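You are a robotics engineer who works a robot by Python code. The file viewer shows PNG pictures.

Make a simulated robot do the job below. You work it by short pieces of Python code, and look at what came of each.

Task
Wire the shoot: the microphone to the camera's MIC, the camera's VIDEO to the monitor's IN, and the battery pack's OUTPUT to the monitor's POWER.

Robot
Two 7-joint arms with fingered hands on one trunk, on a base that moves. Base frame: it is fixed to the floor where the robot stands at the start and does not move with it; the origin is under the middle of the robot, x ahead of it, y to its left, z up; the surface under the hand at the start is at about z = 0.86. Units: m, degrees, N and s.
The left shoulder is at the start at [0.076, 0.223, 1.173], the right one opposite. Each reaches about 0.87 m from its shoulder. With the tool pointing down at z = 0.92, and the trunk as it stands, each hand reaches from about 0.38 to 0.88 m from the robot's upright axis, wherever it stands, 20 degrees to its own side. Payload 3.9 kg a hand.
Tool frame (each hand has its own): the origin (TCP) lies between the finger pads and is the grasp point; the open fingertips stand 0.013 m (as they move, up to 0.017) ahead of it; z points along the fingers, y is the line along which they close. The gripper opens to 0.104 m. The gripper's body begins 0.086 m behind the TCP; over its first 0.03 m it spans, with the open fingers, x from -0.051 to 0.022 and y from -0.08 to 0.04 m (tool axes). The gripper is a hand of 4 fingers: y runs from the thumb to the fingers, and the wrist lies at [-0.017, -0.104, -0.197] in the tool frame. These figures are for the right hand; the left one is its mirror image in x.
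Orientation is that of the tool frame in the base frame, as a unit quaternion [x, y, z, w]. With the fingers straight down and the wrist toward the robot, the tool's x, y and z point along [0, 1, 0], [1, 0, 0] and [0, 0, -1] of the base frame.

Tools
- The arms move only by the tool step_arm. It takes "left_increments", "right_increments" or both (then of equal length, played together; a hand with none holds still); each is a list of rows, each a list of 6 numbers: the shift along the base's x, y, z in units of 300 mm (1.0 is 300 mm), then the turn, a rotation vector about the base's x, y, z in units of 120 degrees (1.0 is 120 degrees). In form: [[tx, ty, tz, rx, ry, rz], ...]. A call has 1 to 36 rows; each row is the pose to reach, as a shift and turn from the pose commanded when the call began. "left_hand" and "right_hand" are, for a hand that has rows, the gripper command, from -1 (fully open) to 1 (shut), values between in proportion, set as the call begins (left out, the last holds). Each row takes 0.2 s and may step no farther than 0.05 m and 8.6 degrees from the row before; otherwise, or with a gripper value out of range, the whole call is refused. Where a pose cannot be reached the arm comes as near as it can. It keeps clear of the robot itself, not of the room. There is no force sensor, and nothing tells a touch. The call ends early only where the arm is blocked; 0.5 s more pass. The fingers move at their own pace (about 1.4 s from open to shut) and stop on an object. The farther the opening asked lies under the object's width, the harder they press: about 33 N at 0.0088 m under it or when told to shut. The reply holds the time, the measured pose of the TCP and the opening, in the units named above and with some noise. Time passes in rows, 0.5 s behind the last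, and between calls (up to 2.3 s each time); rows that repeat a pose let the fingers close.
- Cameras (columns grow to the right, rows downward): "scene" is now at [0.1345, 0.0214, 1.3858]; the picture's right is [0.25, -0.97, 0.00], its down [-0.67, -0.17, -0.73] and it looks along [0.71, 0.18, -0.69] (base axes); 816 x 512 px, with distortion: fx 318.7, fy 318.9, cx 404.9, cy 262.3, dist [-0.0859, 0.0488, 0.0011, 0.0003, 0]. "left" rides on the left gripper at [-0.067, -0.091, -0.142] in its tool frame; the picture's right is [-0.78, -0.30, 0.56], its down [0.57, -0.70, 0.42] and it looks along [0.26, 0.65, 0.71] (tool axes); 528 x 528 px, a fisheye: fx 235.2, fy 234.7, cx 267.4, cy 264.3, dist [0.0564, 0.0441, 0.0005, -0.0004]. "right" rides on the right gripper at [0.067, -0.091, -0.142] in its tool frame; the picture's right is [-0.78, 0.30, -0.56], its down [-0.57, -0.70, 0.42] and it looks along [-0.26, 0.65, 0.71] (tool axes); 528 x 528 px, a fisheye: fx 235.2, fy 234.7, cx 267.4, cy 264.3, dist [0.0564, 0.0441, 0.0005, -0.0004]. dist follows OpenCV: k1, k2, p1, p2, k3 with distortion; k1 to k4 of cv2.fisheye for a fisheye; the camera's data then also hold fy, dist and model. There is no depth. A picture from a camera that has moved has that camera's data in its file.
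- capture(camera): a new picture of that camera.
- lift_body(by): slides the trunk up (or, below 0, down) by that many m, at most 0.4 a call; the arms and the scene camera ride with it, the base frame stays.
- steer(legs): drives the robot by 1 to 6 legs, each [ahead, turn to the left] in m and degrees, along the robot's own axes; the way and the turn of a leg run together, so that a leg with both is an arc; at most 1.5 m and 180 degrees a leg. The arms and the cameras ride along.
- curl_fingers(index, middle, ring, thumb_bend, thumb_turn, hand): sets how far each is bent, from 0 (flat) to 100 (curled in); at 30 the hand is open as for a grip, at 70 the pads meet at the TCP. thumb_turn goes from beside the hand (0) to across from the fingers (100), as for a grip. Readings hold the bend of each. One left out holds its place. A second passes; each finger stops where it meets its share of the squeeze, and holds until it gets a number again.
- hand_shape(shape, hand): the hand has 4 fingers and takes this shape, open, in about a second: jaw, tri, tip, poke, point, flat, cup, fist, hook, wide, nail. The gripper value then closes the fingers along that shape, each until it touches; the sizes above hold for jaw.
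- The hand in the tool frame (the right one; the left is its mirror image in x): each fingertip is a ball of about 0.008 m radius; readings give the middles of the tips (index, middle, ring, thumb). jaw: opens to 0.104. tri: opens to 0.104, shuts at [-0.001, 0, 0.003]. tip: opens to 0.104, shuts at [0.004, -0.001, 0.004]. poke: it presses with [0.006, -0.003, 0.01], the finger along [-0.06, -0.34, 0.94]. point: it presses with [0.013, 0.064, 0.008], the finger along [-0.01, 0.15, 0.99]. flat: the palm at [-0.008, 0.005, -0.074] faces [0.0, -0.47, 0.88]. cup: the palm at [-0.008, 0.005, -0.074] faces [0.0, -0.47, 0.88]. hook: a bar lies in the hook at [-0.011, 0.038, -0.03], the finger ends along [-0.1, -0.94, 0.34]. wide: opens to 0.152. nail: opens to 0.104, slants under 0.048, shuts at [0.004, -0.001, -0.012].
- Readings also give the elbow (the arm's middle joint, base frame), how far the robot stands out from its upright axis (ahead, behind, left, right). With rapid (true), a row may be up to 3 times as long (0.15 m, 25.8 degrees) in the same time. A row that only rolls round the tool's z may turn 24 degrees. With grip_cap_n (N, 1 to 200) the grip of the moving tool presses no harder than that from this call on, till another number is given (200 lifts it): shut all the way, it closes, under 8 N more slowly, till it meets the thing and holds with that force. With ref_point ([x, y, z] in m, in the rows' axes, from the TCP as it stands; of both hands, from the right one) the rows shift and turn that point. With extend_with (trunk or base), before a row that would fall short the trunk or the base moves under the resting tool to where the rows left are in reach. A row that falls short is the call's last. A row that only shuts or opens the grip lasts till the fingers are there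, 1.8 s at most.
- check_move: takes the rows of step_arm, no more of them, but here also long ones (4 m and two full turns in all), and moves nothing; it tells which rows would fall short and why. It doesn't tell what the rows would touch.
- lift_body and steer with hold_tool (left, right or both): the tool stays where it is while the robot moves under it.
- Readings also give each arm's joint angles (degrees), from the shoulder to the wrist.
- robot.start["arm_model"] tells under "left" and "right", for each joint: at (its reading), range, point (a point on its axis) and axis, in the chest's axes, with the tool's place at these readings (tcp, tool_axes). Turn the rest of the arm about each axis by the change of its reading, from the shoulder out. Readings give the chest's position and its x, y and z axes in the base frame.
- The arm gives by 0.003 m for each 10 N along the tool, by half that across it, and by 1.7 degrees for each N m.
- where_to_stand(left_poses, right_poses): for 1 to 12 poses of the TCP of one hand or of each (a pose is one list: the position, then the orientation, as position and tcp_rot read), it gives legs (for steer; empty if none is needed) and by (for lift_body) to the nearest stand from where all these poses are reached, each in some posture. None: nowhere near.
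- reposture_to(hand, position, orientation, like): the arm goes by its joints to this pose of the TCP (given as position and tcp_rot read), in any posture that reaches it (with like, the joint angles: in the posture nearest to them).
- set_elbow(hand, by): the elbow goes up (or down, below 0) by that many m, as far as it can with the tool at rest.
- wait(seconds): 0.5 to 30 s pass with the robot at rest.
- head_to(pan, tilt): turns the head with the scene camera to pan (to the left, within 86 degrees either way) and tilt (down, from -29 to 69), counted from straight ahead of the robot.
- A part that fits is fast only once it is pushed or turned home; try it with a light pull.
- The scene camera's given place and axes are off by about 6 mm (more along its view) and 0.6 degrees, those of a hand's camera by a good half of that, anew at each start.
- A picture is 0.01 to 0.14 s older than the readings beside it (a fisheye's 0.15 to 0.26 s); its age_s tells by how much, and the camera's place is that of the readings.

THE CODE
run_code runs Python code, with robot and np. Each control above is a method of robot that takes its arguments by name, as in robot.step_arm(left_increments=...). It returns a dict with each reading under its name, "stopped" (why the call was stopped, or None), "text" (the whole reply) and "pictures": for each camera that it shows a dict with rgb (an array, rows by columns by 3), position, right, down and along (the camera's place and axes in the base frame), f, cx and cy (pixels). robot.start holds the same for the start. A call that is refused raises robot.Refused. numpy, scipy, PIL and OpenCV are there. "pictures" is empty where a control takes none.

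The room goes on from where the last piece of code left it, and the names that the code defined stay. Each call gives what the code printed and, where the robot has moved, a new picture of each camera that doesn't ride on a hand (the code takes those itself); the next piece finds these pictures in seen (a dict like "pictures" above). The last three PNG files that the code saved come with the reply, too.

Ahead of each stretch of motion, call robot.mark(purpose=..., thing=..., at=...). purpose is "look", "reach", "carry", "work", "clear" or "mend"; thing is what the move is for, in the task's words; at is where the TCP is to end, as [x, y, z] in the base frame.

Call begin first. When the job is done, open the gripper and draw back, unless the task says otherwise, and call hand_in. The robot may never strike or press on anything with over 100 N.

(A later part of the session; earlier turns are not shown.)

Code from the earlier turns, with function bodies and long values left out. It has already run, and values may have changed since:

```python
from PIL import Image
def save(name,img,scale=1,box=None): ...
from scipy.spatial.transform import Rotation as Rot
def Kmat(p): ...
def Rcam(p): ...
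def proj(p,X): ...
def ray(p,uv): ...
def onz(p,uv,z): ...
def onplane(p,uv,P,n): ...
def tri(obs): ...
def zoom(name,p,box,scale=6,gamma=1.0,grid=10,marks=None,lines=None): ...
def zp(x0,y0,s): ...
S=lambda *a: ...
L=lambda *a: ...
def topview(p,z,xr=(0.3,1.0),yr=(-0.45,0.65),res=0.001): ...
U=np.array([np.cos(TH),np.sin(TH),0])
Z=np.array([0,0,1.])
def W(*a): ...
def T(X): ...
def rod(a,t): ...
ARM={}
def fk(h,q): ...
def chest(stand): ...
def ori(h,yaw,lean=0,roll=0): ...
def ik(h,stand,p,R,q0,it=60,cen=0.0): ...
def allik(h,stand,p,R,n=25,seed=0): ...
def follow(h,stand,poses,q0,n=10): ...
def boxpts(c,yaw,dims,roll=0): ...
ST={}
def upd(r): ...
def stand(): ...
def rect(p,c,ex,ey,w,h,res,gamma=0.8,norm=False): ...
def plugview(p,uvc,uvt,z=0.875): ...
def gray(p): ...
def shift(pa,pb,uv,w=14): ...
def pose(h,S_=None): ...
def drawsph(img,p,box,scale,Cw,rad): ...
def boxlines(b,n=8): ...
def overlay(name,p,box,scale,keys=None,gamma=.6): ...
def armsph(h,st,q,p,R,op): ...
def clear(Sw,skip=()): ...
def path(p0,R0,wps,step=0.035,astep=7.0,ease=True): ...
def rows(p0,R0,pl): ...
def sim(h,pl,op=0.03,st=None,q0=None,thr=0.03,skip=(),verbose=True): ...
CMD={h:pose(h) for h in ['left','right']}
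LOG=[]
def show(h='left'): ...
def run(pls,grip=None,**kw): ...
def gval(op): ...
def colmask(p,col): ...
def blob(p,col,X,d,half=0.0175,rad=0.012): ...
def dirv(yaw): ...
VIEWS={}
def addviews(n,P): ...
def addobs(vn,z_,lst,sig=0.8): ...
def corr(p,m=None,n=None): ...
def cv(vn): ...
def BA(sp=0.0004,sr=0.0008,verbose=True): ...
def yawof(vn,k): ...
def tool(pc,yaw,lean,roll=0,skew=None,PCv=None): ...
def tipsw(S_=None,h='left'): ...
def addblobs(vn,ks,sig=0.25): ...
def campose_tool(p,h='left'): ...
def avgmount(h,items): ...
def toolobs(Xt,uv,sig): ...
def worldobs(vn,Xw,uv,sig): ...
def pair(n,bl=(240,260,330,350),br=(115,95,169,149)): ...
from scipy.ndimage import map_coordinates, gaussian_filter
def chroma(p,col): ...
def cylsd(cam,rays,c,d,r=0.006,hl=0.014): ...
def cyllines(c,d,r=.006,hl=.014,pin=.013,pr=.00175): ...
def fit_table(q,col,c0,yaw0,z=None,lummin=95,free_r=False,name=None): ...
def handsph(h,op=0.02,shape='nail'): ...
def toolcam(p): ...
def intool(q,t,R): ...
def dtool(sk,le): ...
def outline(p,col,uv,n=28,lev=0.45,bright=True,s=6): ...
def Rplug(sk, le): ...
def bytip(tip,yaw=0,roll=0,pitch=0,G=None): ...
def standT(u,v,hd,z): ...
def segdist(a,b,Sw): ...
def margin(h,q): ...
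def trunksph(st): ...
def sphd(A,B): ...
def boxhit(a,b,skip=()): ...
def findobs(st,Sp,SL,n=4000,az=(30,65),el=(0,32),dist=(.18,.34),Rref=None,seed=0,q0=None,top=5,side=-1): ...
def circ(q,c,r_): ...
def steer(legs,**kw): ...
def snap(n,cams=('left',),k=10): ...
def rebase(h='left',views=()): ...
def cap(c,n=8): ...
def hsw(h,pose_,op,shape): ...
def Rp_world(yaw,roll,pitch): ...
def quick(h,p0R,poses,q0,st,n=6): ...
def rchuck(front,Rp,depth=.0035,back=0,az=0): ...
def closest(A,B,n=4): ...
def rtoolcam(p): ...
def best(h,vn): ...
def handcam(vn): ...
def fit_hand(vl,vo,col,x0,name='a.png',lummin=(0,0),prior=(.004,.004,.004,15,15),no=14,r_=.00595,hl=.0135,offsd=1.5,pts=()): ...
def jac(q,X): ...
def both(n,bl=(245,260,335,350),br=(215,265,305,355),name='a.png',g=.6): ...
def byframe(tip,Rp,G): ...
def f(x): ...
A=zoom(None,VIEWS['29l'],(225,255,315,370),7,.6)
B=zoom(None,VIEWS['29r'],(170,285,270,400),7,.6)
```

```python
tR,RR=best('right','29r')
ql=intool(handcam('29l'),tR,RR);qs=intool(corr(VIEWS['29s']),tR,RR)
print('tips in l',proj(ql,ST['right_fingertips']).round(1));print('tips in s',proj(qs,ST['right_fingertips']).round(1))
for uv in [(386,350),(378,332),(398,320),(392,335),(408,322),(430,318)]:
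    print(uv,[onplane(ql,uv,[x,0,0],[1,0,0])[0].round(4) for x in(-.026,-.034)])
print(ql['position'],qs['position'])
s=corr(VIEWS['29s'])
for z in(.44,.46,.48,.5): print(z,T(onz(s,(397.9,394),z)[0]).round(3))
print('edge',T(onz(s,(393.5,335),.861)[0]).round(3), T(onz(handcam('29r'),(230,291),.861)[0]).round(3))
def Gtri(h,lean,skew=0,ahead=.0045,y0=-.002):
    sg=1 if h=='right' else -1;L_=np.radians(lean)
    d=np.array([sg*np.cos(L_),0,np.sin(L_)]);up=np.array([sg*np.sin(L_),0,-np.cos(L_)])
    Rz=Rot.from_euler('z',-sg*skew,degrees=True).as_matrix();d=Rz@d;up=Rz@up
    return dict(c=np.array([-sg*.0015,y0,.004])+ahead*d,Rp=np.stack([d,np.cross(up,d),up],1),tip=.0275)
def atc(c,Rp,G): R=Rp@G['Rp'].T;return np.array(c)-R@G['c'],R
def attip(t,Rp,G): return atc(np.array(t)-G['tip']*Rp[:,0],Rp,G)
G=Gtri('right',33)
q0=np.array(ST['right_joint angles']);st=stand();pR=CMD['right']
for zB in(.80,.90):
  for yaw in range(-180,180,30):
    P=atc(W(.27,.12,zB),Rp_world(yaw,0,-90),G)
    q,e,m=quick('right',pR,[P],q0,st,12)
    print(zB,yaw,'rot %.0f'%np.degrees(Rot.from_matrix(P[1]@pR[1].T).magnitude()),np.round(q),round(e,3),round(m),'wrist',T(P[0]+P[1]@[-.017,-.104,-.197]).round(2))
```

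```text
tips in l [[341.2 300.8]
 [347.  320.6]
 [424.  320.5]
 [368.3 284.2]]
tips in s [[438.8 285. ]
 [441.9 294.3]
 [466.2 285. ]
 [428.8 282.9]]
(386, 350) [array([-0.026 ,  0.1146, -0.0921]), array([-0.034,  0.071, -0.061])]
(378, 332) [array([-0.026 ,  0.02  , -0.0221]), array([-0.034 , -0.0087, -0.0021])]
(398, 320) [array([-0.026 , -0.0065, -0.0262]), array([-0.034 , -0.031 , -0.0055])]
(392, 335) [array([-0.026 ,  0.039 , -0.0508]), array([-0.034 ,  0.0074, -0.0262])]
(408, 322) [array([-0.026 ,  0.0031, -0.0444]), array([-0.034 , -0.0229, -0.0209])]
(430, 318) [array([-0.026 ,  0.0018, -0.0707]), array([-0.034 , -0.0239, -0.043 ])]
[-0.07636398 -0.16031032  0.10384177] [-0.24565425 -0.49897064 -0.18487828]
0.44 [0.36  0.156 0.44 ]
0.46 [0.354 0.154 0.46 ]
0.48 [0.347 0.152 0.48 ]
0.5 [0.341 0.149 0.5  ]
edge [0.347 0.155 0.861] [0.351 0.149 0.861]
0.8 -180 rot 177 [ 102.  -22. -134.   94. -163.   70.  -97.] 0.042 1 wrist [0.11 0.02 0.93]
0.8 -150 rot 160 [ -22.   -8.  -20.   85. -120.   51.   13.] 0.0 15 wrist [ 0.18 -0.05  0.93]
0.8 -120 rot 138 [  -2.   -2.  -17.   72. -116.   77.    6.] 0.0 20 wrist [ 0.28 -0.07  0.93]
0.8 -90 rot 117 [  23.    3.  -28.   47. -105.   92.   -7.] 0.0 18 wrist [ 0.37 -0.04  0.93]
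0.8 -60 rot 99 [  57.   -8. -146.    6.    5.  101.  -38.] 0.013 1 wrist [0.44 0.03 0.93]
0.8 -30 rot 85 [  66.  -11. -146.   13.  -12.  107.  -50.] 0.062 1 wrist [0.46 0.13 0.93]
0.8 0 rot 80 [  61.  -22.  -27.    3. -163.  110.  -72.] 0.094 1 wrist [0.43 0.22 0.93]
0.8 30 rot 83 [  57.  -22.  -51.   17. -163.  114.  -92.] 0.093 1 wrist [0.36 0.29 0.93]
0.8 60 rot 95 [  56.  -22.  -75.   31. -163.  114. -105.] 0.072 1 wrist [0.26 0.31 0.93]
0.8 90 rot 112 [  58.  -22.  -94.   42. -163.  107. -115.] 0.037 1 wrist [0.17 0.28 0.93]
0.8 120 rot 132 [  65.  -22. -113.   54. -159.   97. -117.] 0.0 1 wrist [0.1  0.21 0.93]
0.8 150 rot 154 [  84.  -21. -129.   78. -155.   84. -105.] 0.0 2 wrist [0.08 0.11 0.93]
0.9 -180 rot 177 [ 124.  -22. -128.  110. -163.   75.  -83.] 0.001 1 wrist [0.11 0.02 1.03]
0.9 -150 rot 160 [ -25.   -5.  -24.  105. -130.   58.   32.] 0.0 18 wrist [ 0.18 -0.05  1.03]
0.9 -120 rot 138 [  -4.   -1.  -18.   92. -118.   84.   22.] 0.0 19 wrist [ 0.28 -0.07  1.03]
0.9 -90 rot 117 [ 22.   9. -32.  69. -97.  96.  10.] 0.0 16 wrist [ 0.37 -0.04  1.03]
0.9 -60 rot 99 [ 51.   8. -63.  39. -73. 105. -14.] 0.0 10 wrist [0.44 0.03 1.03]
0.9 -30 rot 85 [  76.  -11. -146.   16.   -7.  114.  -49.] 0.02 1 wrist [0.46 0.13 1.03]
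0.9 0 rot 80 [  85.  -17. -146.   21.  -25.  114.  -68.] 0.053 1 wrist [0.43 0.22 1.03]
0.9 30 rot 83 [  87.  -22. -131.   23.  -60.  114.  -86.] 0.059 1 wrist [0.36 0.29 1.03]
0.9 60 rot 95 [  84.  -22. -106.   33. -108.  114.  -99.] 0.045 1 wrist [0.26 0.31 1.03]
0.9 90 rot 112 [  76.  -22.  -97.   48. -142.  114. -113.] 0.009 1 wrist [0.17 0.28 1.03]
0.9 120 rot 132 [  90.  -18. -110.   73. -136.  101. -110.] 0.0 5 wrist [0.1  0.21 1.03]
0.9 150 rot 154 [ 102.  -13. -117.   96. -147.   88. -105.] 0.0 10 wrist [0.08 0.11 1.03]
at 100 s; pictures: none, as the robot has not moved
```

```python
def handsph(h,op=0.02,shape='tri'):
    k=np.clip(op/0.1,0,1);yt=op/2+0.008
    thumb=[(0.001,-yt,0.002,.009),(0.001,-0.02-0.035*k,-0.018,.011),(0,-0.029-0.02*k,-0.045,.015),(0,-0.033-0.008*k,-0.07,.017),(0,-0.035,-0.09,.018)]
    idx=[(0.007+0.005*k,yt,0.003,.008),(0.008+0.005*k,0.02+0.035*k,-0.014,.010),(0.009+0.004*k,0.033+0.012*k,-0.034,.012),(0.012,0.03,-0.052,.011),(0.012,0.02,-0.068,.014)]
    mid=[(-.011,yt,.004,.008),(-.011,0.02+0.035*k,-.014,.010),(-.011,0.033+0.012*k,-.034,.012),(-.011,.03,-.052,.011),(-.011,.02,-.068,.014)]
    ring=[(-.030-.005*k,yt,0,.008),(-.033-.003*k,0.02+0.035*k,-.018,.010),(-.036,0.033+0.012*k,-.038,.012),(-.037,.03,-.055,.011),(-.037,.015,-.07,.014)]
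    midc=[(-0.011,0.03,-0.029,.011),(-0.011,0.008,-0.028,.011),(-0.011,-0.003,-0.045,.009),(-0.011,0.028,-0.048,.011),(-0.012,0.02,-0.068,.014)]
    ringc=[(-0.036,0.026,-0.034,.012),(-0.033,0.004,-0.036,.011),(-0.030,-0.007,-0.054,.009),(-0.037,0.024,-0.05,.011),(-0.037,0.015,-0.07,.014)]
    if shape=='nail':
        idx=[(0.0086,yt-.002,-.012,.008),(0.010,yt+.014,-0.019,.010),(0.012,yt+.022,-0.038,.012),(0.012,0.03,-0.055,.011),(0.012,0.02,-0.068,.014)]
        thumb=[(0.001,-yt,-.014,.009),(0.001,-yt-.022,-0.019,.011),(0,-yt-.025,-0.047,.015),(0,-0.038,-0.07,.017),(0,-0.035,-0.09,.018)]
    S_=idx+thumb+(mid if shape in('tri','jaw') else midc)+(ring if shape=='jaw' else ringc)
    S_+=[(0.002,-0.005,-0.087,.021),(-0.03,-0.005,-0.087,.021),(0.0,-0.03,-0.105,.023),(-0.028,-0.03,-0.105,.023),(-0.015,-0.055,-0.125,.034),(-0.017,-0.072,-0.153,.044),(-0.017,-0.104,-0.197,.055),
    (0.070,-0.097,-0.149,.022),(0.04,-0.085,-0.148,.012)]
    S_=np.array(S_)
    if h=='left': S_[:,0]*=-1
    return S_
def armsph(h,st,q,p,R,op,shape=None):
    c,Rc=chest(st);t,Rr,pts,axs=fk(h,q);pw=pts@Rc.T+c;aw=axs@Rc.T
    S_=handsph(h,op,shape or SHAPE[h]);out=[np.c_[S_[:,:3]@R.T+p,S_[:,3]]]
    wr=pw[5];a6=aw[5]
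    ex=[np.r_[wr+0.055*a6,.048],np.r_[wr-0.03*a6,.045]]
    for s in np.linspace(0,1,7): ex.append(np.r_[pw[3]+(wr+0.03*a6-pw[3])*s,.056 if s<.5 else .052])
    for s in np.linspace(0.4,1,4): ex.append(np.r_[pw[1]+(pw[3]-pw[1])*s,.06])
    out.append(np.array(ex));return np.vstack(out)
SHAPE={'left':'tri','right':'tri'}
qB,_,_=quick('right',pR,[atc(W(.27,.12,.88),Rp_world(-115,0,-90),G)],q0,st,12);print(qB.round())
MIC=W(.431,.531,.896);MOUT=W(.744,.568,.896)
def relpose(P,s0,s1):
    c0,R0=chest(s0);c1,R1=chest(s1);return c1+R1@R0.T@(P[0]-c0),R1@R0.T@P[1]
PB=atc(W(.27,.12,.88),Rp_world(-115,0,-90),G)
for sv in [(-.05,.25,25),(0,.3,30),(-.05,.35,20),(0,.45,0),(-.05,.55,0),(-.1,.45,10),(.05,.2,40)]:
    s1=standT(*sv,1.3)
    for roll in(-20,-40,-55):
        P=attip(MIC+.014*U,Rp_world(0,roll,0),G)
        q,e,m=quick('right',relpose(PB,st,s1),[P],qB,s1,14)
        c=clear(armsph('right',s1,q,*P,.012));_,_,pts=ik('right',s1,*P,q)
        print(sv,roll,np.round(q),round(e,3),round(m),'elbow',T(pts[3]).round(2),'wr',T(pts[5]).round(2),{k:(round(v[0],3),v[1]) for k,v in c.items() if v[0]<.02})
```

```text
[  -1.    0.  -19.   85. -116.   86.   17.]
(-0.05, 0.25, 25) -20 [  69.    5.  -78.   59. -135.   99.   20.] 0.0 16 elbow [0.33 0.25 1.2 ] wr [0.29 0.57 1.08] {'cam': (np.float64(0.003), 0), 'table': (np.float64(0.017), 10)}
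(-0.05, 0.25, 25) -40 [  61.   18.  -74.   79. -142.   87.   31.] 0.0 22 elbow [0.36 0.18 1.17] wr [0.29 0.51 1.08] {'cam': (np.float64(0.003), 0), 'table': (np.float64(0.013), 10)}
(-0.05, 0.25, 25) -55 [  58.   26.  -76.   89. -146.   74.   41.] 0.0 18 elbow [0.37 0.14 1.17] wr [0.29 0.46 1.07] {'cam': (np.float64(0.003), 0), 'table': (np.float64(0.008), 15)}
(0, 0.3, 30) -20 [  65.   19.  -82.   82. -131.  104.   34.] 0.0 11 elbow [0.42 0.27 1.19] wr [0.29 0.57 1.08] {'cam': (np.float64(0.003), 0), 'table': (np.float64(0.017), 10)}
(0, 0.3, 30) -40 [  56.   30.  -77.   99. -143.   93.   42.] 0.0 21 elbow [0.44 0.21 1.17] wr [0.29 0.51 1.08] {'cam': (np.float64(0.003), 0), 'table': (np.float64(0.013), 10)}
(0, 0.3, 30) -55 [  54.   37.  -79.  108. -150.   80.   52.] 0.0 14 elbow [0.44 0.17 1.17] wr [0.29 0.46 1.07] {'cam': (np.float64(0.003), 0), 'table': (np.float64(0.008), 15)}
(-0.05, 0.35, 20) -20 [  66.   18.  -82.   81. -135.  101.   24.] 0.0 14 elbow [0.36 0.26 1.19] wr [0.29 0.57 1.08] {'cam': (np.float64(0.003), 0), 'table': (np.float64(0.017), 10)}
(-0.05, 0.35, 20) -40 [  57.   30.  -76.   97. -144.   88.   31.] 0.0 20 elbow [0.36 0.18 1.17] wr [0.29 0.51 1.08] {'cam': (np.float64(0.003), 0), 'table': (np.float64(0.013), 10)}
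(-0.05, 0.35, 20) -55 [  52.   38.  -76.  105. -149.   73.   38.] 0.0 15 elbow [0.36 0.14 1.17] wr [0.29 0.46 1.07] {'cam': (np.float64(0.003), 0), 'table': (np.float64(0.008), 15)}
(0, 0.45, 0) -20 [  68.   12.  -89.   91. -137.  100.   23.] 0.0 15 elbow [0.35 0.25 1.2 ] wr [0.29 0.57 1.08] {'cam': (np.float64(0.003), 0), 'table': (np.float64(0.017), 10)}
(0, 0.45, 0) -40 [  60.   25.  -84.  105. -146.   86.   27.] 0.0 18 elbow [0.34 0.18 1.17] wr [0.29 0.51 1.08] {'cam': (np.float64(0.003), 0), 'table': (np.float64(0.013), 10)}
(0, 0.45, 0) -55 [  53.   34.  -82.  111. -151.   71.   30.] 0.0 13 elbow [0.32 0.13 1.16] wr [0.29 0.46 1.07] {'cam': (np.float64(0.003), 0), 'table': (np.float64(0.008), 15)}
(-0.05, 0.55, 0) -20 [  64.   32.  -86.  102. -141.   95.   15.] 0.0 19 elbow [0.3  0.25 1.21] wr [0.29 0.57 1.08] {'cam': (np.float64(0.003), 0), 'table': (np.float64(0.017), 10)}
(-0.05, 0.55, 0) -40 [  50.   44.  -75.  112. -147.   78.   13.] 0.0 17 elbow [0.25 0.18 1.18] wr [0.29 0.51 1.08] {'cam': (np.float64(0.003), 0), 'table': (np.float64(0.013), 10)}
(-0.05, 0.55, 0) -55 [  33.   50.  -61.  115. -148.   63.    6.] 0.0 16 elbow [0.19 0.14 1.14] wr [0.29 0.46 1.07] {'cam': (np.float64(0.003), 0), 'table': (np.float64(0.008), 15)}
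(-0.1, 0.45, 10) -20 [  64.   25.  -81.   87. -139.   96.   14.] 0.0 18 elbow [0.29 0.25 1.2 ] wr [0.29 0.57 1.08] {'cam': (np.float64(0.003), 0), 'table': (np.float64(0.017), 10)}
(-0.1, 0.45, 10) -40 [  54.   37.  -73.   99. -144.   80.   17.] 0.0 20 elbow [0.27 0.18 1.18] wr [0.29 0.51 1.08] {'cam': (np.float64(0.003), 0), 'table': (np.float64(0.013), 10)}
(-0.1, 0.45, 10) -55 [  43.   43.  -66.  104. -147.   66.   17.] 0.0 17 elbow [0.24 0.13 1.16] wr [0.29 0.46 1.07] {'cam': (np.float64(0.003), 0), 'table': (np.float64(0.008), 15)}
(0.05, 0.2, 40) -20 [  66.   10.  -79.   67. -129.  105.   37.] 0.0 10 elbow [0.44 0.28 1.19] wr [0.29 0.57 1.08] {'cam': (np.float64(0.003), 0), 'table': (np.float64(0.017), 10)}
(0.05, 0.2, 40) -40 [  58.   20.  -76.   87. -141.   96.   49.] 0.0 19 elbow [0.47 0.23 1.17] wr [0.29 0.51 1.08] {'cam': (np.float64(0.003), 0), 'table': (np.float64(0.013), 10)}
(0.05, 0.2, 40) -55 [  57.   27.  -79.   98. -148.   85.   60.] 0.0 16 elbow [0.49 0.19 1.17] wr [0.29 0.46 1.07] {'cam': (np.float64(0.003), 0), 'table': (np.float64(0.008), 15)}
at 100 s; pictures: none, as the robot has not moved
```

```python
def cl(h,s1,q,P,op=.012,thr=.02,shape=None):
    return {k:(round(float(v[0]),3),v[1]) for k,v in clear(armsph(h,s1,q,*P,op,shape)).items() if v[0]<thr}
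GL=Gtri('left',33)
for sv in [(0,.28,0),(.05,.28,0),(.05,.33,0),(0.02,.3,10),(-.05,.3,0)]:
    s1=standT(*sv,1.3)
    for roll in(-35,-50):
        P=attip(MIC+.014*U,Rp_world(0,roll,0),G)
        q,e,m=quick('right',relpose(PB,st,s1),[P],qB,s1,14)
        _,_,pts=ik('right',s1,*P,q)
        print('R',sv,roll,np.round(q),round(e,3),round(m),'elbow',T(pts[3]).round(2),'wr',T(pts[5]).round(2),cl('right',s1,q,P),'trunk %.3f'%sphd(armsph('right',s1,q,*P,.012)[:-4],trunksph(s1)))
    for roll in(35,50):
        P=attip(MOUT+.014*U,Rp_world(0,roll,0),GL)
        q,e,m=quick('left',relpose(CMD['left'],st,s1),[P],ST['left_joint angles'],s1,14)
        _,_,pts=ik('left',s1,*P,q)
        print('   L',sv,roll,np.round(q),round(e,3),round(m),'elbow',T(pts[3]).round(2),'wr',T(pts[5]).round(2),cl('left',s1,q,P))
```

```text
R (0, 0.28, 0) -35 [  69.  -12.  -82.   63. -141.   87.   22.] 0.0 11 elbow [0.31 0.19 1.18] wr [0.29 0.52 1.09] {'cam': (0.003, 0), 'table': (0.014, 10)} trunk 0.118
R (0, 0.28, 0) -50 [  65.   -2.  -83.   76. -144.   75.   30.] 0.0 20 elbow [0.33 0.15 1.17] wr [0.29 0.47 1.08] {'cam': (0.003, 0), 'table': (0.01, 15)} trunk 0.111
   L (0, 0.28, 0) 35 [ 45.  48. -61.  73.  46. -55. 152.] 0.0 15 elbow [0.28 0.67 1.18] wr [0.6  0.58 1.09] {'cambody': (-0.006, 29), 'mic': (0.003, 0), 'table': (0.014, 10)}
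   L (0, 0.28, 0) 50 [ 54.  55. -77.  72.  73. -38. 147.] 0.0 15 elbow [0.29 0.69 1.22] wr [0.6  0.62 1.08] {'mic': (0.003, 0), 'table': (0.01, 15)}
R (0.05, 0.28, 0) -35 [  67.  -13.  -85.   69. -141.   91.   28.] 0.0 10 elbow [0.36 0.2  1.18] wr [0.29 0.52 1.09] {'cam': (0.003, 0), 'table': (0.014, 10)} trunk 0.091
R (0.05, 0.28, 0) -50 [  65.   -4.  -86.   82. -146.   80.   37.] 0.0 18 elbow [0.37 0.15 1.17] wr [0.29 0.47 1.08] {'cam': (0.003, 0), 'table': (0.01, 15)} trunk 0.067
   L (0.05, 0.28, 0) 35 [ 33.  52. -51.  87.  38. -60. 154.] 0.0 15 elbow [0.28 0.7  1.16] wr [0.6  0.58 1.09] {'cambody': (-0.006, 29), 'mic': (0.003, 0), 'table': (0.014, 10)}
   L (0.05, 0.28, 0) 50 [ 39.  61. -61.  86.  60. -44. 152.] 0.0 15 elbow [0.29 0.72 1.2 ] wr [0.6  0.62 1.08] {'mic': (0.003, 0), 'table': (0.01, 15)}
R (0.05, 0.33, 0) -35 [  66.   -3.  -86.   82. -142.   93.   31.] 0.0 20 elbow [0.38 0.2  1.17] wr [0.29 0.52 1.09] {'cam': (0.003, 0), 'table': (0.014, 10)} trunk 0.066
R (0.05, 0.33, 0) -50 [  63.    6.  -87.   93. -147.   81.   39.] 0.0 17 elbow [0.39 0.16 1.17] wr [0.29 0.47 1.08] {'cam': (0.003, 0), 'table': (0.01, 15)} trunk 0.041
   L (0.05, 0.33, 0) 35 [ 32.  44. -47.  87.  31. -67. 154.] 0.0 15 elbow [0.29 0.72 1.13] wr [0.6  0.58 1.09] {'cambody': (-0.006, 29), 'mic': (0.003, 0), 'table': (0.014, 10)}
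   L (0.05, 0.33, 0) 50 [ 34.  52. -51.  88.  49. -52. 154.] 0.0 15 elbow [0.29 0.75 1.16] wr [0.6  0.62 1.08] {'mic': (0.003, 0), 'table': (0.01, 15)}
R (0.02, 0.3, 10) -35 [  65.    3.  -82.   80. -141.   93.   31.] 0.0 22 elbow [0.38 0.2  1.17] wr [0.29 0.52 1.09] {'cam': (0.003, 0), 'table': (0.014, 10)} trunk 0.113
R (0.02, 0.3, 10) -50 [  62.   12.  -84.   91. -146.   81.   40.] 0.0 18 elbow [0.39 0.16 1.17] wr [0.29 0.47 1.08] {'cam': (0.003, 0), 'table': (0.01, 15)} trunk 0.088
   L (0.02, 0.3, 10) 35 [ 53.  35. -66.  67.  44. -56. 151.] 0.0 15 elbow [0.28 0.68 1.17] wr [0.6  0.58 1.09] {'cambody': (-0.006, 29), 'mic': (0.003, 0), 'table': (0.014, 10)}
   L (0.02, 0.3, 10) 50 [ 60.  41. -79.  67.  70. -40. 147.] 0.0 15 elbow [0.29 0.7  1.21] wr [0.6  0.62 1.08] {'mic': (0.003, 0), 'table': (0.01, 15)}
R (-0.05, 0.3, 0) -35 [  69.   -7.  -80.   61. -141.   83.   16.] 0.0 16 elbow [0.28 0.19 1.19] wr [0.29 0.52 1.09] {'cam': (0.003, 0), 'table': (0.014, 10)} trunk 0.143
R (-0.05, 0.3, 0) -50 [  64.    3.  -80.   74. -143.   72.   24.] 0.0 21 elbow [0.29 0.14 1.17] wr [0.29 0.47 1.08] {'cam': (0.003, 0), 'table': (0.01, 15)} trunk 0.148
   L (-0.05, 0.3, 0) 35 [ 58.  39. -73.  55.  56. -49. 148.] 0.0 15 elbow [0.28 0.64 1.2 ] wr [0.6  0.58 1.09] {'cambody': (-0.006, 29), 'mic': (0.003, 0), 'table': (0.014, 10)}
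   L (-0.05, 0.3, 0) 50 [ 64.  43. -86.  51.  90. -36. 136.] 0.0 15 elbow [0.29 0.65 1.23] wr [0.6  0.62 1.08] {'mic': (0.003, 0), 'table': (0.01, 15)}
at 100 s; pictures: none, as the robot has not moved
```

```python
def glide(p0,R0,p1,R1,n,prof='cyc',via=None):
    t=np.arange(1,n+1)/n
    s=t-np.sin(2*np.pi*t)/(2*np.pi) if prof=='cyc' else None
    if prof=='trap':
        w=np.minimum(1,np.minimum(np.arange(n)+.5,n-np.arange(n)-.5)/2.5);s=np.cumsum(w)/w.sum()
    rv=Rot.from_matrix(R1@R0.T).as_rotvec();out=[]
    for a in s:
        p=p0+a*(p1-p0)+(0 if via is None else 4*a*(1-a)*np.array(via));out.append((p,Rot.from_rotvec(rv*a).as_matrix()@R0))
    return out
def chk(pl,P0):
    P=[P0]+list(pl);return max(np.linalg.norm(a[0]-b[0]) for a,b in zip(P,P[1:])).round(3),max(np.degrees(Rot.from_matrix(a[1]@b[1].T).magnitude()) for a,b in zip(P,P[1:])).round(1)
def simq(h,pl,op=.03,st=None,q0=None,shape=None):
    st=st or stand();q=np.array(ST[h+'_joint angles'] if q0 is None else q0);S_=[];em=0;mm=999
    for p,R in pl:
        q,e,pts=ik(h,st,p,R,q);em=max(em,e);mm=min(mm,margin(h,q));S_.append(armsph(h,st,q,p,R,op,shape))
    w={}
    for i,s_ in enumerate(S_):
        for k,(d,j) in clear(s_).items():
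            if d<w.get(k,(9,))[0]: w[k]=(round(float(d),3),i,j)
    print(h,len(pl),'rows err %.4f margin %.0f'%(em,mm),'q',q.round(),'elbow',T(pts[3]).round(2),{k:v for k,v in w.items() if v[0]<.025})
    return S_,q
SHAPE['left']='tip'
pL0,RL0=CMD['left'];pL1=pL0+W(-.035,0,.43)
plL=glide(pL0,RL0,pL1,RL0,21)
Bexp=W(.33,.153,.90);RpB=Rp_world(-115,0,-90);PB=atc(Bexp,RpB,G)
pre=(PB[0]+.07*RpB[:,2],PB[1])
plR=glide(*CMD['right'],*pre,21,'trap',via=W(0,-.03,.03))
print(chk(plL,CMD['left']),chk(plR,CMD['right']))
SL,qL=simq('left',plL);SR,qR=simq('right',plR,.04)
print([round(sphd(a,b),3) for a,b in zip(SL,SR)])
print([round(segdist(a[0]+W(.015,.03,0),a[0]+W(.015,.03,-.54),b),3) for a,b in zip(plL,SR)])
```

```text
(np.float64(0.041), np.float64(0.0)) (np.float64(0.015), np.float64(7.2))
left 21 rows err 0.0845 margin 1 q [-62. 108.  97. 143.  70. -45. 149.] elbow [-0.04  0.5   1.41] {}
right 21 rows err 0.0000 margin 18 q [   5.    5.  -17.   84. -110.   88.   19.] elbow [ 0.01 -0.23  1.02] {}
[np.float64(0.053), np.float64(0.053), np.float64(0.052), np.float64(0.045), np.float64(0.037), np.float64(0.035), np.float64(0.048), np.float64(0.076), np.float64(0.111), np.float64(0.12), np.float64(0.129), np.float64(0.15), np.float64(0.178), np.float64(0.21), np.float64(0.241), np.float64(0.27), np.float64(0.294), np.float64(0.315), np.float64(0.332), np.float64(0.341), np.float64(0.344)]
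Traceback (most recent call last):
  File "code70", line 31, in <module>
    print([round(segdist(a[0]+W(.015,.03,0),a[0]+W(.015,.03,-.54),b),3) for a,b in zip(plL,SR)])
           ~~~~~^^^^^^^^^^^^^^^^^^^^^^^^^^^^^^^^^^^^^^^^^^^^^^^^^^^^^^^
TypeError: type numpy.ndarray doesn't define __round__ method
at 100 s; pictures: none, as the robot has not moved
```

```python
Rz=lambda a:Rot.from_euler('z',a,degrees=True).as_matrix()
def glide2(P0,P1,n,sp,sr):
    rv=Rot.from_matrix(P1[1]@P0[1].T).as_rotvec()
    return [(P0[0]+np.array(a)*(P1[0]-P0[0]),Rot.from_rotvec(rv*b).as_matrix()@P0[1]) for a,b in zip(sp,sr)]
def cyc(n,a=0,b=None):
    b=b or n;t=np.clip((np.arange(1,n+1)-a)/(b-a),0,1);return t-np.sin(2*np.pi*t)/(2*np.pi)
for dy in(-35,-50,-65):
  for du,dv in((-.025,0),(-.025,.05)):
    pl=glide2(CMD['left'],(pL0+W(du,dv,.42),Rz(dy)@RL0),21,np.c_[cyc(21),cyc(21),cyc(21)],cyc(21,0,14))
    print(dy,du,dv,chk(pl,CMD['left']),end=' ');S_,q=simq('left',pl)
```

```text
-35 -0.025 0 (np.float64(0.04), np.float64(4.9)) left 21 rows err 0.0349 margin 1 q [-65. 101.  68. 135.  16.  15. 171.] elbow [-0.06  0.51  1.39] {}
-35 -0.025 0.05 (np.float64(0.04), np.float64(4.9)) left 21 rows err 0.0423 margin 1 q [-65.  97.  65. 130.  12.  25. 171.] elbow [-0.09  0.51  1.38] {}
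-50 -0.025 0 (np.float64(0.04), np.float64(7.0)) left 21 rows err 0.0267 margin 1 q [-65. 109.  67. 121.  14.  37. 171.] elbow [-0.03  0.5   1.4 ] {}
-50 -0.025 0.05 (np.float64(0.04), np.float64(7.0)) left 21 rows err 0.0302 margin 1 q [-65. 106.  64. 116.  11.  45. 171.] elbow [-0.05  0.51  1.4 ] {}
-65 -0.025 0 (np.float64(0.04), np.float64(9.1)) left 21 rows err 0.0001 margin 1 q [ 141.  101. -141.  116.   12.   55.  171.] elbow [0.01 0.49 1.44] {}
-65 -0.025 0.05 (np.float64(0.04), np.float64(9.1)) left 21 rows err 0.0047 margin 1 q [ 144.  105. -146.  110.    9.   63.  171.] elbow [0.   0.5  1.43] {}
at 100 s; pictures: none, as the robot has not moved
```

```python
def qrun(h,pl,q0=None,st=None,it=30):
    st=st or stand();q=np.array(ST[h+'_joint angles'] if q0 is None else q0,float);em=0;mm=999;jm=0
    for p,R in pl:
        q1,e,pts=ik(h,st,p,R,q,it);em=max(em,e);mm=min(mm,margin(h,q1));jm=max(jm,np.abs(q1-q).max());q=q1
    return q,em,mm,jm,T(pts[3])
res=[]
for dy in(0,-20,-40):
 for dp in(0,20,40):
  for dr in(0,-30,30):
   for du,dv in((-.025,0),(-.025,-.08),(-.025,.1)):
    R1=RL0@Rz(dr);ax=np.cross(RL0[:,2],Z);ax/=np.linalg.norm(ax);R1=Rz(dy)@rod(ax,np.radians(dp))@R1
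    pl=glide2(CMD['left'],(pL0+W(du,dv,.42),R1),21,np.c_[cyc(21),cyc(21),cyc(21)],cyc(21,0,21))
    q,em,mm,jm,el=qrun('left',pl);res.append((em>1e-3,-mm,dy,dp,dr,dv,q.round(),round(jm),el.round(2)))
res.sort(key=lambda r:r[:2])
for r in res[:14]: print(r)
```

```text
(np.False_, np.float64(-12.48454969816163), -40, 40, 30, 0.1, array([ -6.,  46.,   6., 128.,  -3.,  29., 160.]), 6, array([-0.05,  0.45,  1.1 ]))
(np.False_, np.float64(-12.406633425533187), -40, 20, 30, 0.1, array([-10.,  67.,  14., 123.,  -1.,  36., 159.]), 6, array([-0.05,  0.5 ,  1.19]))
(np.False_, np.float64(-10.929895505860742), -40, 0, 30, 0.1, array([-19.,  85.,  26., 117.,  -2.,  44., 159.]), 7, array([-0.06,  0.52,  1.29]))
(np.False_, np.float64(-10.091490408761928), -40, 40, 30, -0.08, array([ 10.,  28., -22., 132., -28.,   7., 158.]), 5, array([0.04, 0.36, 1.05]))
(np.False_, np.float64(-9.926551637620008), -40, 40, 30, 0, array([  3.,  37.,  -9., 133., -17.,  16., 159.]), 4, array([-0.  ,  0.4 ,  1.07]))
(np.False_, np.float64(-8.396537808162577), -40, 20, 30, 0, array([  4.,  63.,  -2., 132.,  -8.,  19., 159.]), 5, array([-0.  ,  0.49,  1.17]))
(np.False_, np.float64(-6.846643702838918), -40, 40, 0, 0.1, array([-34.,  83.,  26., 134.,  35.,  34., 163.]), 9, array([-0.1 ,  0.52,  1.29]))
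(np.False_, np.float64(-6.706492319695343), -20, 40, 30, 0.1, array([-10.,  33.,   7., 137., -22.,  12., 159.]), 4, array([-0.07,  0.39,  1.06]))
(np.False_, np.float64(-6.636585423443847), -40, 0, 30, 0, array([  0.,  87.,   7., 128.,  -1.,  25., 158.]), 6, array([-0.02,  0.52,  1.29]))
(np.False_, np.float64(-6.548714418934566), -20, 40, 30, -0.08, array([  5.,  19., -26., 136., -50.,  -8., 157.]), 5, array([0.01, 0.31, 1.03]))
(np.False_, np.float64(-6.533762589825045), -40, 20, 30, -0.08, array([ 18.,  58., -19., 134., -15.,   5., 159.]), 5, array([0.06, 0.47, 1.16]))
(np.False_, np.float64(-6.160479760085309), 0, 40, 30, -0.08, array([  3.,   9., -33., 137., -72., -23., 154.]), 6, array([-0.01,  0.26,  1.02]))
(np.False_, np.float64(-4.882743977627513), -20, 20, 30, 0.1, array([-19.,  59.,  21., 136., -11.,  14., 159.]), 5, array([-0.1 ,  0.49,  1.17]))
(np.False_, np.float64(-4.361750003942063), -20, 40, 30, 0, array([ -2.,  26., -11., 139., -38.,   0., 158.]), 4, array([-0.03,  0.36,  1.04]))
at 100 s; pictures: none, as the robot has not moved
```

```python
R1=RL0@Rz(30);ax=np.cross(RL0[:,2],Z);ax/=np.linalg.norm(ax);R1=Rz(-40)@rod(ax,np.radians(25))@R1
pL1=pL0+W(-.045,.07,.42)
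plL=glide2(CMD['left'],(pL1,R1),21,np.c_[cyc(21),cyc(21),cyc(21,1,21)],cyc(21))
hang=np.array([.03,.03,-.018]);print('hang0',T(pL0+RL0@hang).round(3),'hang1',T(pL1+R1@hang).round(3))
Bexp=pL1+R1@hang-[0,0,.505];RpB=Rp_world(-115,0,-90);PB=atc(Bexp,RpB,G);print('Bexp',T(Bexp).round(3))
pre=(PB[0]+.08*RpB[:,2],PB[1])
plR=glide(*CMD['right'],*pre,21,'trap',via=W(-.02,-.045,.03))
print(chk(plL,CMD['left']),chk(plR,CMD['right']))
SL,qL=simq('left',plL);SR,qR=simq('right',plR,.04)
print(np.round([sphd(a,b) for a,b in zip(SL,SR)],3))
print(np.round([segdist(a[0]+a[1]@hang,a[0]+a[1]@hang-[0,0,.54],b).min() for a,b in zip(plL,SR)],3))
print(np.round([T(a[0]+a[1]@hang)[0] for a in plL],3))
print(cl('right',st,qR,PB,.04,.06))
```

```text
hang0 [0.354 0.161 0.97 ] hang1 [0.341 0.206 1.4  ]
Bexp [0.341 0.206 0.895]
(np.float64(0.042), np.float64(5.2)) (np.float64(0.017), np.float64(7.2))
left 21 rows err 0.0001 margin 11 q [-10.  60.  11. 131.  -4.  30. 160.] elbow [-0.06  0.49  1.16] {}
right 21 rows err 0.0000 margin 18 q [   7.   -1.  -18.   79. -114.   85.   19.] elbow [ 0.02 -0.2   1.02] {}
[0.053 0.052 0.052 0.051 0.045 0.041 0.047 0.069 0.104 0.144 0.161 0.179
 0.205 0.234 0.263 0.288 0.308 0.323 0.328 0.33  0.331]
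[0.104 0.105 0.108 0.11  0.106 0.1   0.096 0.1   0.105 0.108 0.111 0.113
 0.113 0.112 0.11  0.106 0.101 0.094 0.082 0.075 0.073]
[0.354 0.354 0.354 0.354 0.354 0.354 0.353 0.353 0.352 0.351 0.35  0.349
 0.347 0.346 0.344 0.343 0.342 0.341 0.341 0.341 0.341]
{'bat': (0.032, 6), 'table': (0.028, 5)}
at 100 s; pictures: none, as the robot has not moved
```

```python
pL1=pL0+W(-.07,.085,.42)
plL=glide2(CMD['left'],(pL1,R1),21,np.c_[cyc(21),cyc(21),cyc(21,1,21)],cyc(21))
Bexp=pL1+R1@hang-[0,0,.505];PB=atc(Bexp,RpB,G);print('Bexp',T(Bexp).round(3))
pre=(PB[0]+.085*RpB[:,2],PB[1])
plR=glide(*CMD['right'],*pre,21,'trap',via=W(-.02,-.045,.03))
SL,qL=simq('left',plL);SR,qR=simq('right',plR,.04)
print(min(sphd(a,b) for a,b in zip(SL,SR)))
robot.mark(purpose='reach',thing='red audio lead, hanging plug',at=pre[0].tolist())
r=run({'left':plL,'right':plR},{'right':gval(.04)})
print(ST['left_fingertips'],ST['left_bend'])
snap('30',('right','left'),6)
Image.fromarray(np.hstack([VIEWS['30l']['rgb'],VIEWS['30r']['rgb']])).resize((1584,792),Image.BICUBIC).save('a.png')
```

```text
Bexp [0.316 0.221 0.895]
left 21 rows err 0.0001 margin 9 q [-18.  59.  18. 134.  -3.  33. 160.] elbow [-0.09  0.49  1.17] {}
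right 21 rows err 0.0000 margin 18 q [   3.   -1.  -20.   84. -116.   85.   20.] elbow [-0.   -0.19  1.02] {}
0.03876304289489318
left t 104.9 uvz [0.2747 0.2105 1.4167] err mm [ 0.3 -0.4 -0.6] rot err [ 0.1  -0.07  0.43] open 0.0021 q [-18.7, 60.3, 18.2, 134.1, -0.7, 32.2, 158.3] elbow [-0.09  0.49  1.17] chest z 1.3014
right t 104.9 uvz [0.2765 0.14   0.9012] err mm [ 0.  -0.7  1. ] rot err [-0.12 -0.29  0.22] open 0.0383 q [10.3, 12.5, -34.1, 84.0, -99.6, 71.9, 24.7] elbow [ 0.04 -0.26  1.02] chest z 1.3014
["left joints allow a turn about the tool's z of: [360.0, -20.0]", "right joints allow a turn about the tool's z of: [90.0, -180.0]"]
[[-0.0063, -0.0103, -0.0018], [0.0109, -0.0026, -0.0565], [0.03, -0.0032, -0.0644], [0.012, 0.0032, -0.0045]] [76.0, 100.0, 100.0, 76.0, 100.0]
at 106 s; pictures: scene, a.png
```

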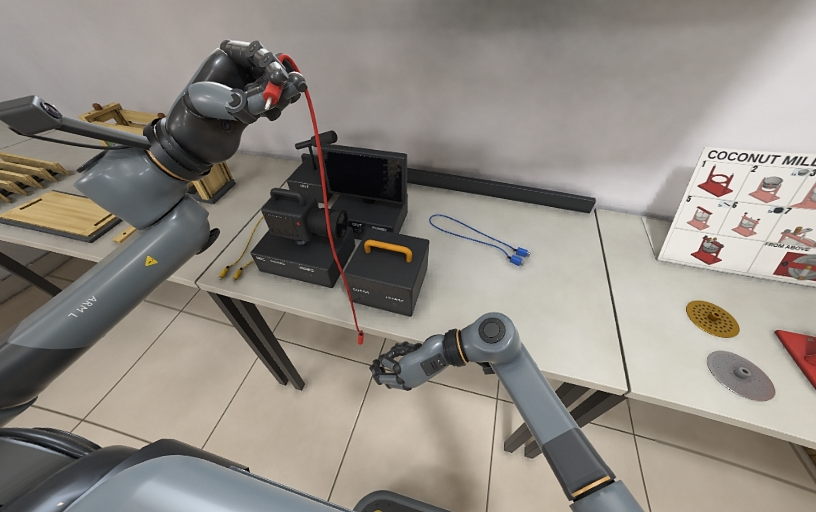

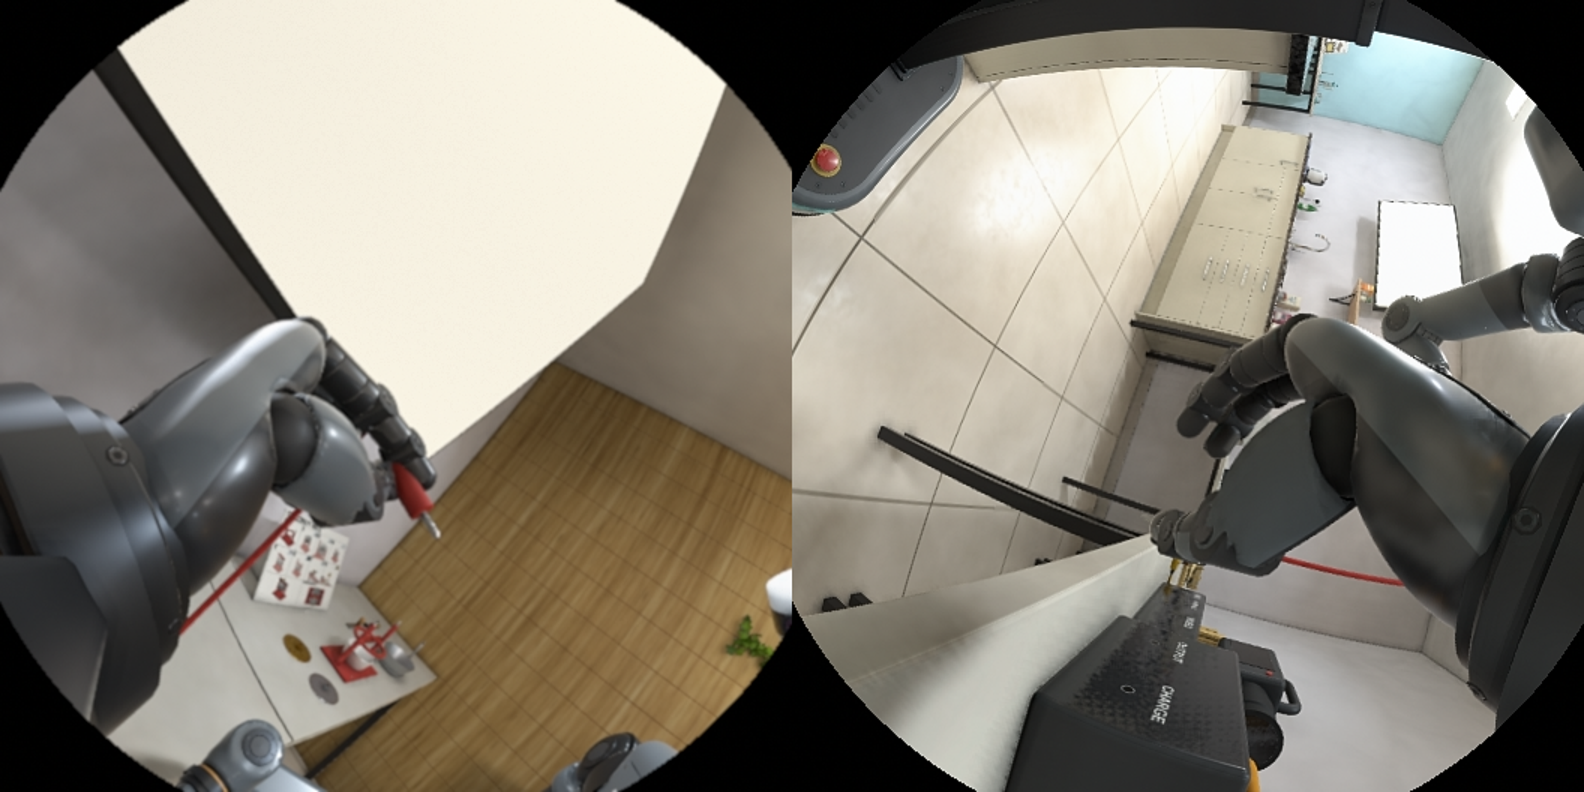

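```python
def redc(p,box,col='red',thr=.35):
    x0,y0,x1,y1=box;q=dict(p);q['rgbf']=p['rgb'].astype(np.float32) if 'rgbf' not in p else p['rgbf'];c=chroma(q,col)[y0:y1,x0:x1];c=c-np.median(c);c=gaussian_filter(c,1.2)
    w=np.clip(c-thr*c.max()*1.6,0,None);ys,xs=np.mgrid[y0:y1,x0:x1];return np.array([(w*xs).sum(),(w*ys).sum()])/w.sum()
for i in range(14):
    r=robot.capture(camera='scene');p=r['pictures']['scene'];print(r.get('time_s'),redc(p,(340,322,385,360)).round(2))
snap('31',('scene','right'),8)
A=zoom(None,VIEWS['31s'],(320,290,440,400),7,.7);B=zoom(None,VIEWS['31r'],(220,290,330,400),7,.55)
Image.fromarray(np.hstack([A,B])).save('a.png')
```

```text
None [358.6  335.86]
None [358.21 336.03]
None [358.06 336.17]
None [358.02 336.39]
None [357.99 336.87]
None [358.03 337.18]
None [358.12 337.53]
None [358.18 338.01]
None [358.4  338.19]
None [358.58 338.57]
None [358.67 339.  ]
None [359.07 339.5 ]
None [359.28 339.68]
None [359.48 340.11]
at 109 s; pictures: a.png
```

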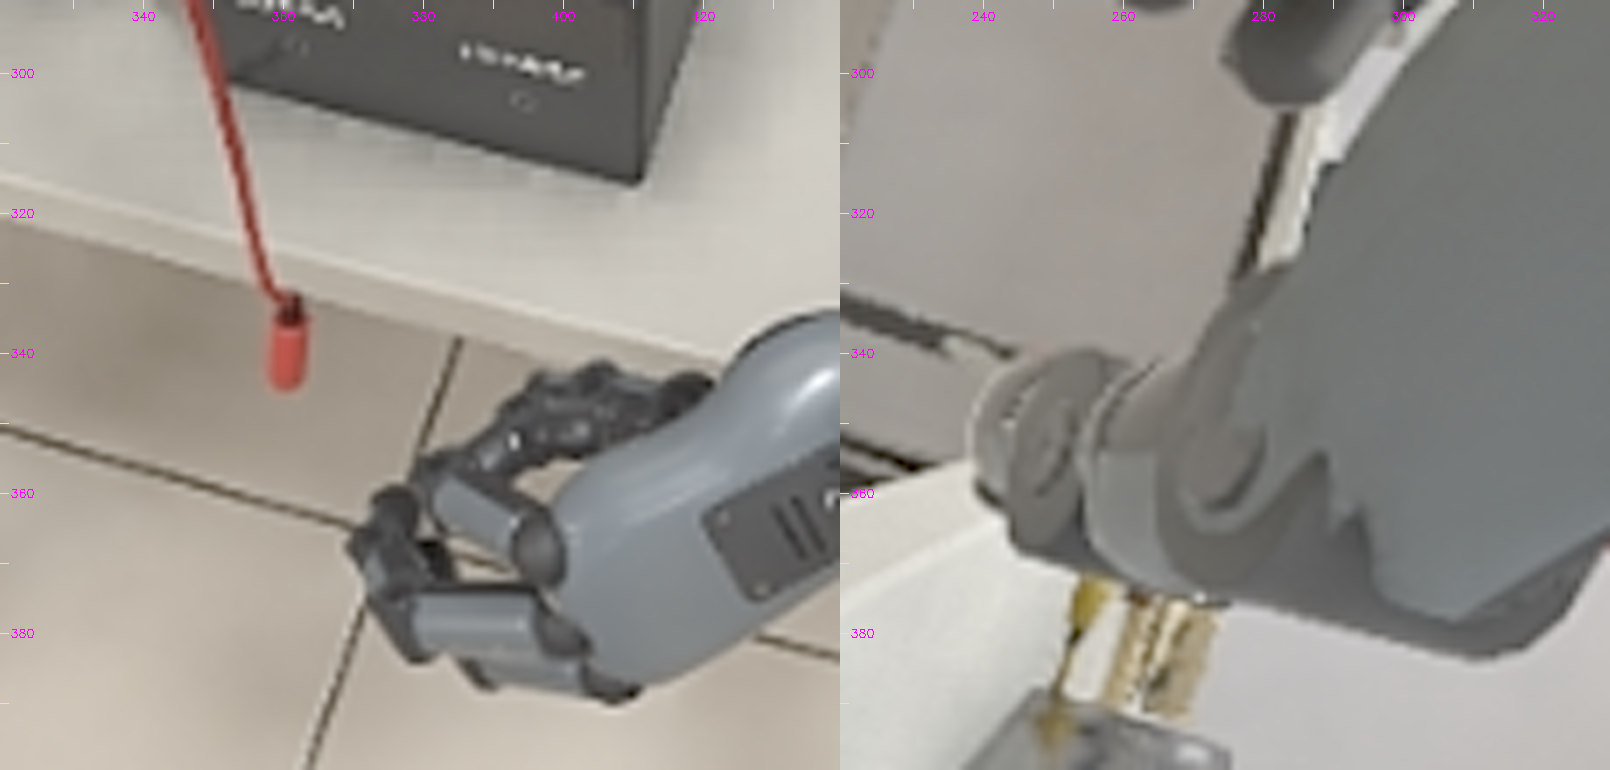

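```python
cs=[];cr=[]
for i in range(20):
    p=robot.capture(camera='scene')['pictures']['scene'];cs.append(redc(p,(340,322,385,360)))
    p=robot.capture(camera='right')['pictures']['right'];q=dict(p);q['rgbf']=p['rgb'].astype(np.float32);c=chroma(q,'red')
    o=[]
    for x in(335,360,395):
        w=np.clip(c[355:405,x-1:x+2].mean(1)-25,0,None);o.append((w*np.arange(355,405)).sum()/w.sum())
    cr.append(o)
cs=np.array(cs);cr=np.array(cr);print(cs.round(1).tolist());print(cr.round(1).tolist())
s=corr(VIEWS['31s']);rc=handcam('31r');m=cr.mean(0)
n=np.cross(*ray(rc,[(335,m[0]),(395,m[2])]));X=onplane(s,cs.mean(0),rc['position'],n)[0];print(T(X).round(4),proj(rc,X))
for z in(.87,.88,.89,.9,.91,.92): X=onz(s,cs.mean(0),z)[0];print(T(X).round(3),proj(rc,X).round(1))
```

```text
[[358.0, 338.1], [357.1, 337.8], [356.4, 337.6], [356.3, 337.7], [356.3, 337.7], [356.3, 337.7], [356.3, 337.6], [356.3, 337.6], [356.3, 337.6], [356.3, 337.7], [356.3, 337.7], [356.3, 337.7], [356.3, 337.6], [356.3, 337.7], [356.3, 337.6], [356.3, 337.7], [356.3, 337.7], [356.3, 337.7], [356.3, 337.7], [356.3, 337.7]]
[[367.0, 373.4, 380.8], [367.0, 373.5, 380.9], [367.1, 373.5, 381.0], [367.1, 373.5, 380.9], [367.1, 373.5, 380.9], [367.1, 373.5, 380.9], [367.1, 373.5, 381.0], [367.1, 373.5, 380.9], [367.1, 373.5, 381.0], [367.1, 373.5, 381.0], [367.1, 373.5, 381.0], [367.1, 373.5, 380.9], [367.1, 373.5, 381.0], [367.1, 373.5, 381.0], [367.1, 373.5, 381.0], [367.1, 373.5, 381.0], [367.1, 373.5, 381.0], [367.1, 373.5, 380.9], [367.1, 373.5, 380.9], [367.1, 373.5, 381.0]]
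[0.3042 0.2243 0.8889] [[255.24904771 344.50867278]]
[0.313 0.23  0.87 ] [[237.3 347. ]]
[0.308 0.227 0.88 ] [[246.6 345.7]]
[0.304 0.224 0.89 ] [[256.3 344.4]]
[0.299 0.221 0.9  ] [[266.4 342.9]]
[0.294 0.218 0.91 ] [[276.7 341.3]]
[0.289 0.215 0.92 ] [[287.3 339.5]]
at 112 s; pictures: none, as the robot has not moved
```

```python
Bexp=W(.302,.218,.889);RpB=Rp_world(-115,0,-90);G=Gtri('right',30);PB=atc(Bexp,RpB,G)
cray=np.array([-.067,.091,.146]);cray/=np.linalg.norm(cray)
pre=(PB[0]-PB[1]@(.034*cray+[.002,.004,0]),PB[1])
pl=path(*CMD['right'],[pre],step=.02);simq('right',pl,.04)
robot.mark(purpose='reach',thing='red audio lead, hanging plug',at=PB[0].tolist())
r=run({'right':pl})
FR=[]
import time
for i in range(16):
    r=robot.capture(camera='right');p=r['pictures']['right'];FR.append(p)
    r=robot.capture(camera='scene');p=r['pictures']['scene'];FR.append(p)
print([redc(p,(240,295,300,345)).round(1).tolist() for p in FR[::2]])
print([redc(p,(340,322,385,360)).round(1).tolist() for p in FR[1::2]])
A=zoom(None,FR[-1],(320,290,440,400),7,.7);B=zoom(None,FR[-2],(220,270,330,380),7,.55)
Image.fromarray(np.hstack([A,B])).save('a.png')
```

```text
right 5 rows err 0.0001 margin 29 q [ 16.   6. -34.  73. -98.  70.  19.] elbow [ 0.06 -0.22  1.03] {}
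right t 113.3 uvz [0.3051 0.1794 0.8999] err mm [-0.1 -1.   1.2] rot err [-0.02  0.38  0.31] open 0.0383 q [21.1, 12.4, -43.1, 72.8, -87.6, 62.9, 20.1] elbow [ 0.08 -0.24  1.04] chest z 1.3015
["right joints allow a turn about the tool's z of: [90.0, -180.0]"]
[[262.1, 317.4], [261.7, 316.3], [261.7, 316.3], [261.7, 316.3], [261.6, 316.3], [261.7, 316.3], [261.7, 316.3], [261.7, 316.3], [261.7, 316.3], [261.7, 316.3], [261.6, 316.3], [261.7, 316.3], [261.7, 316.3], [261.7, 316.3], [261.7, 316.3], [261.7, 316.3]]
[[356.3, 337.6], [356.2, 337.5], [356.2, 337.5], [356.2, 337.6], [356.2, 337.6], [356.2, 337.5], [356.2, 337.6], [356.2, 337.6], [356.2, 337.6], [356.2, 337.6], [356.2, 337.5], [356.2, 337.6], [356.2, 337.6], [356.2, 337.5], [356.2, 337.5], [356.2, 337.6]]
at 113 s; pictures: scene, a.png
```

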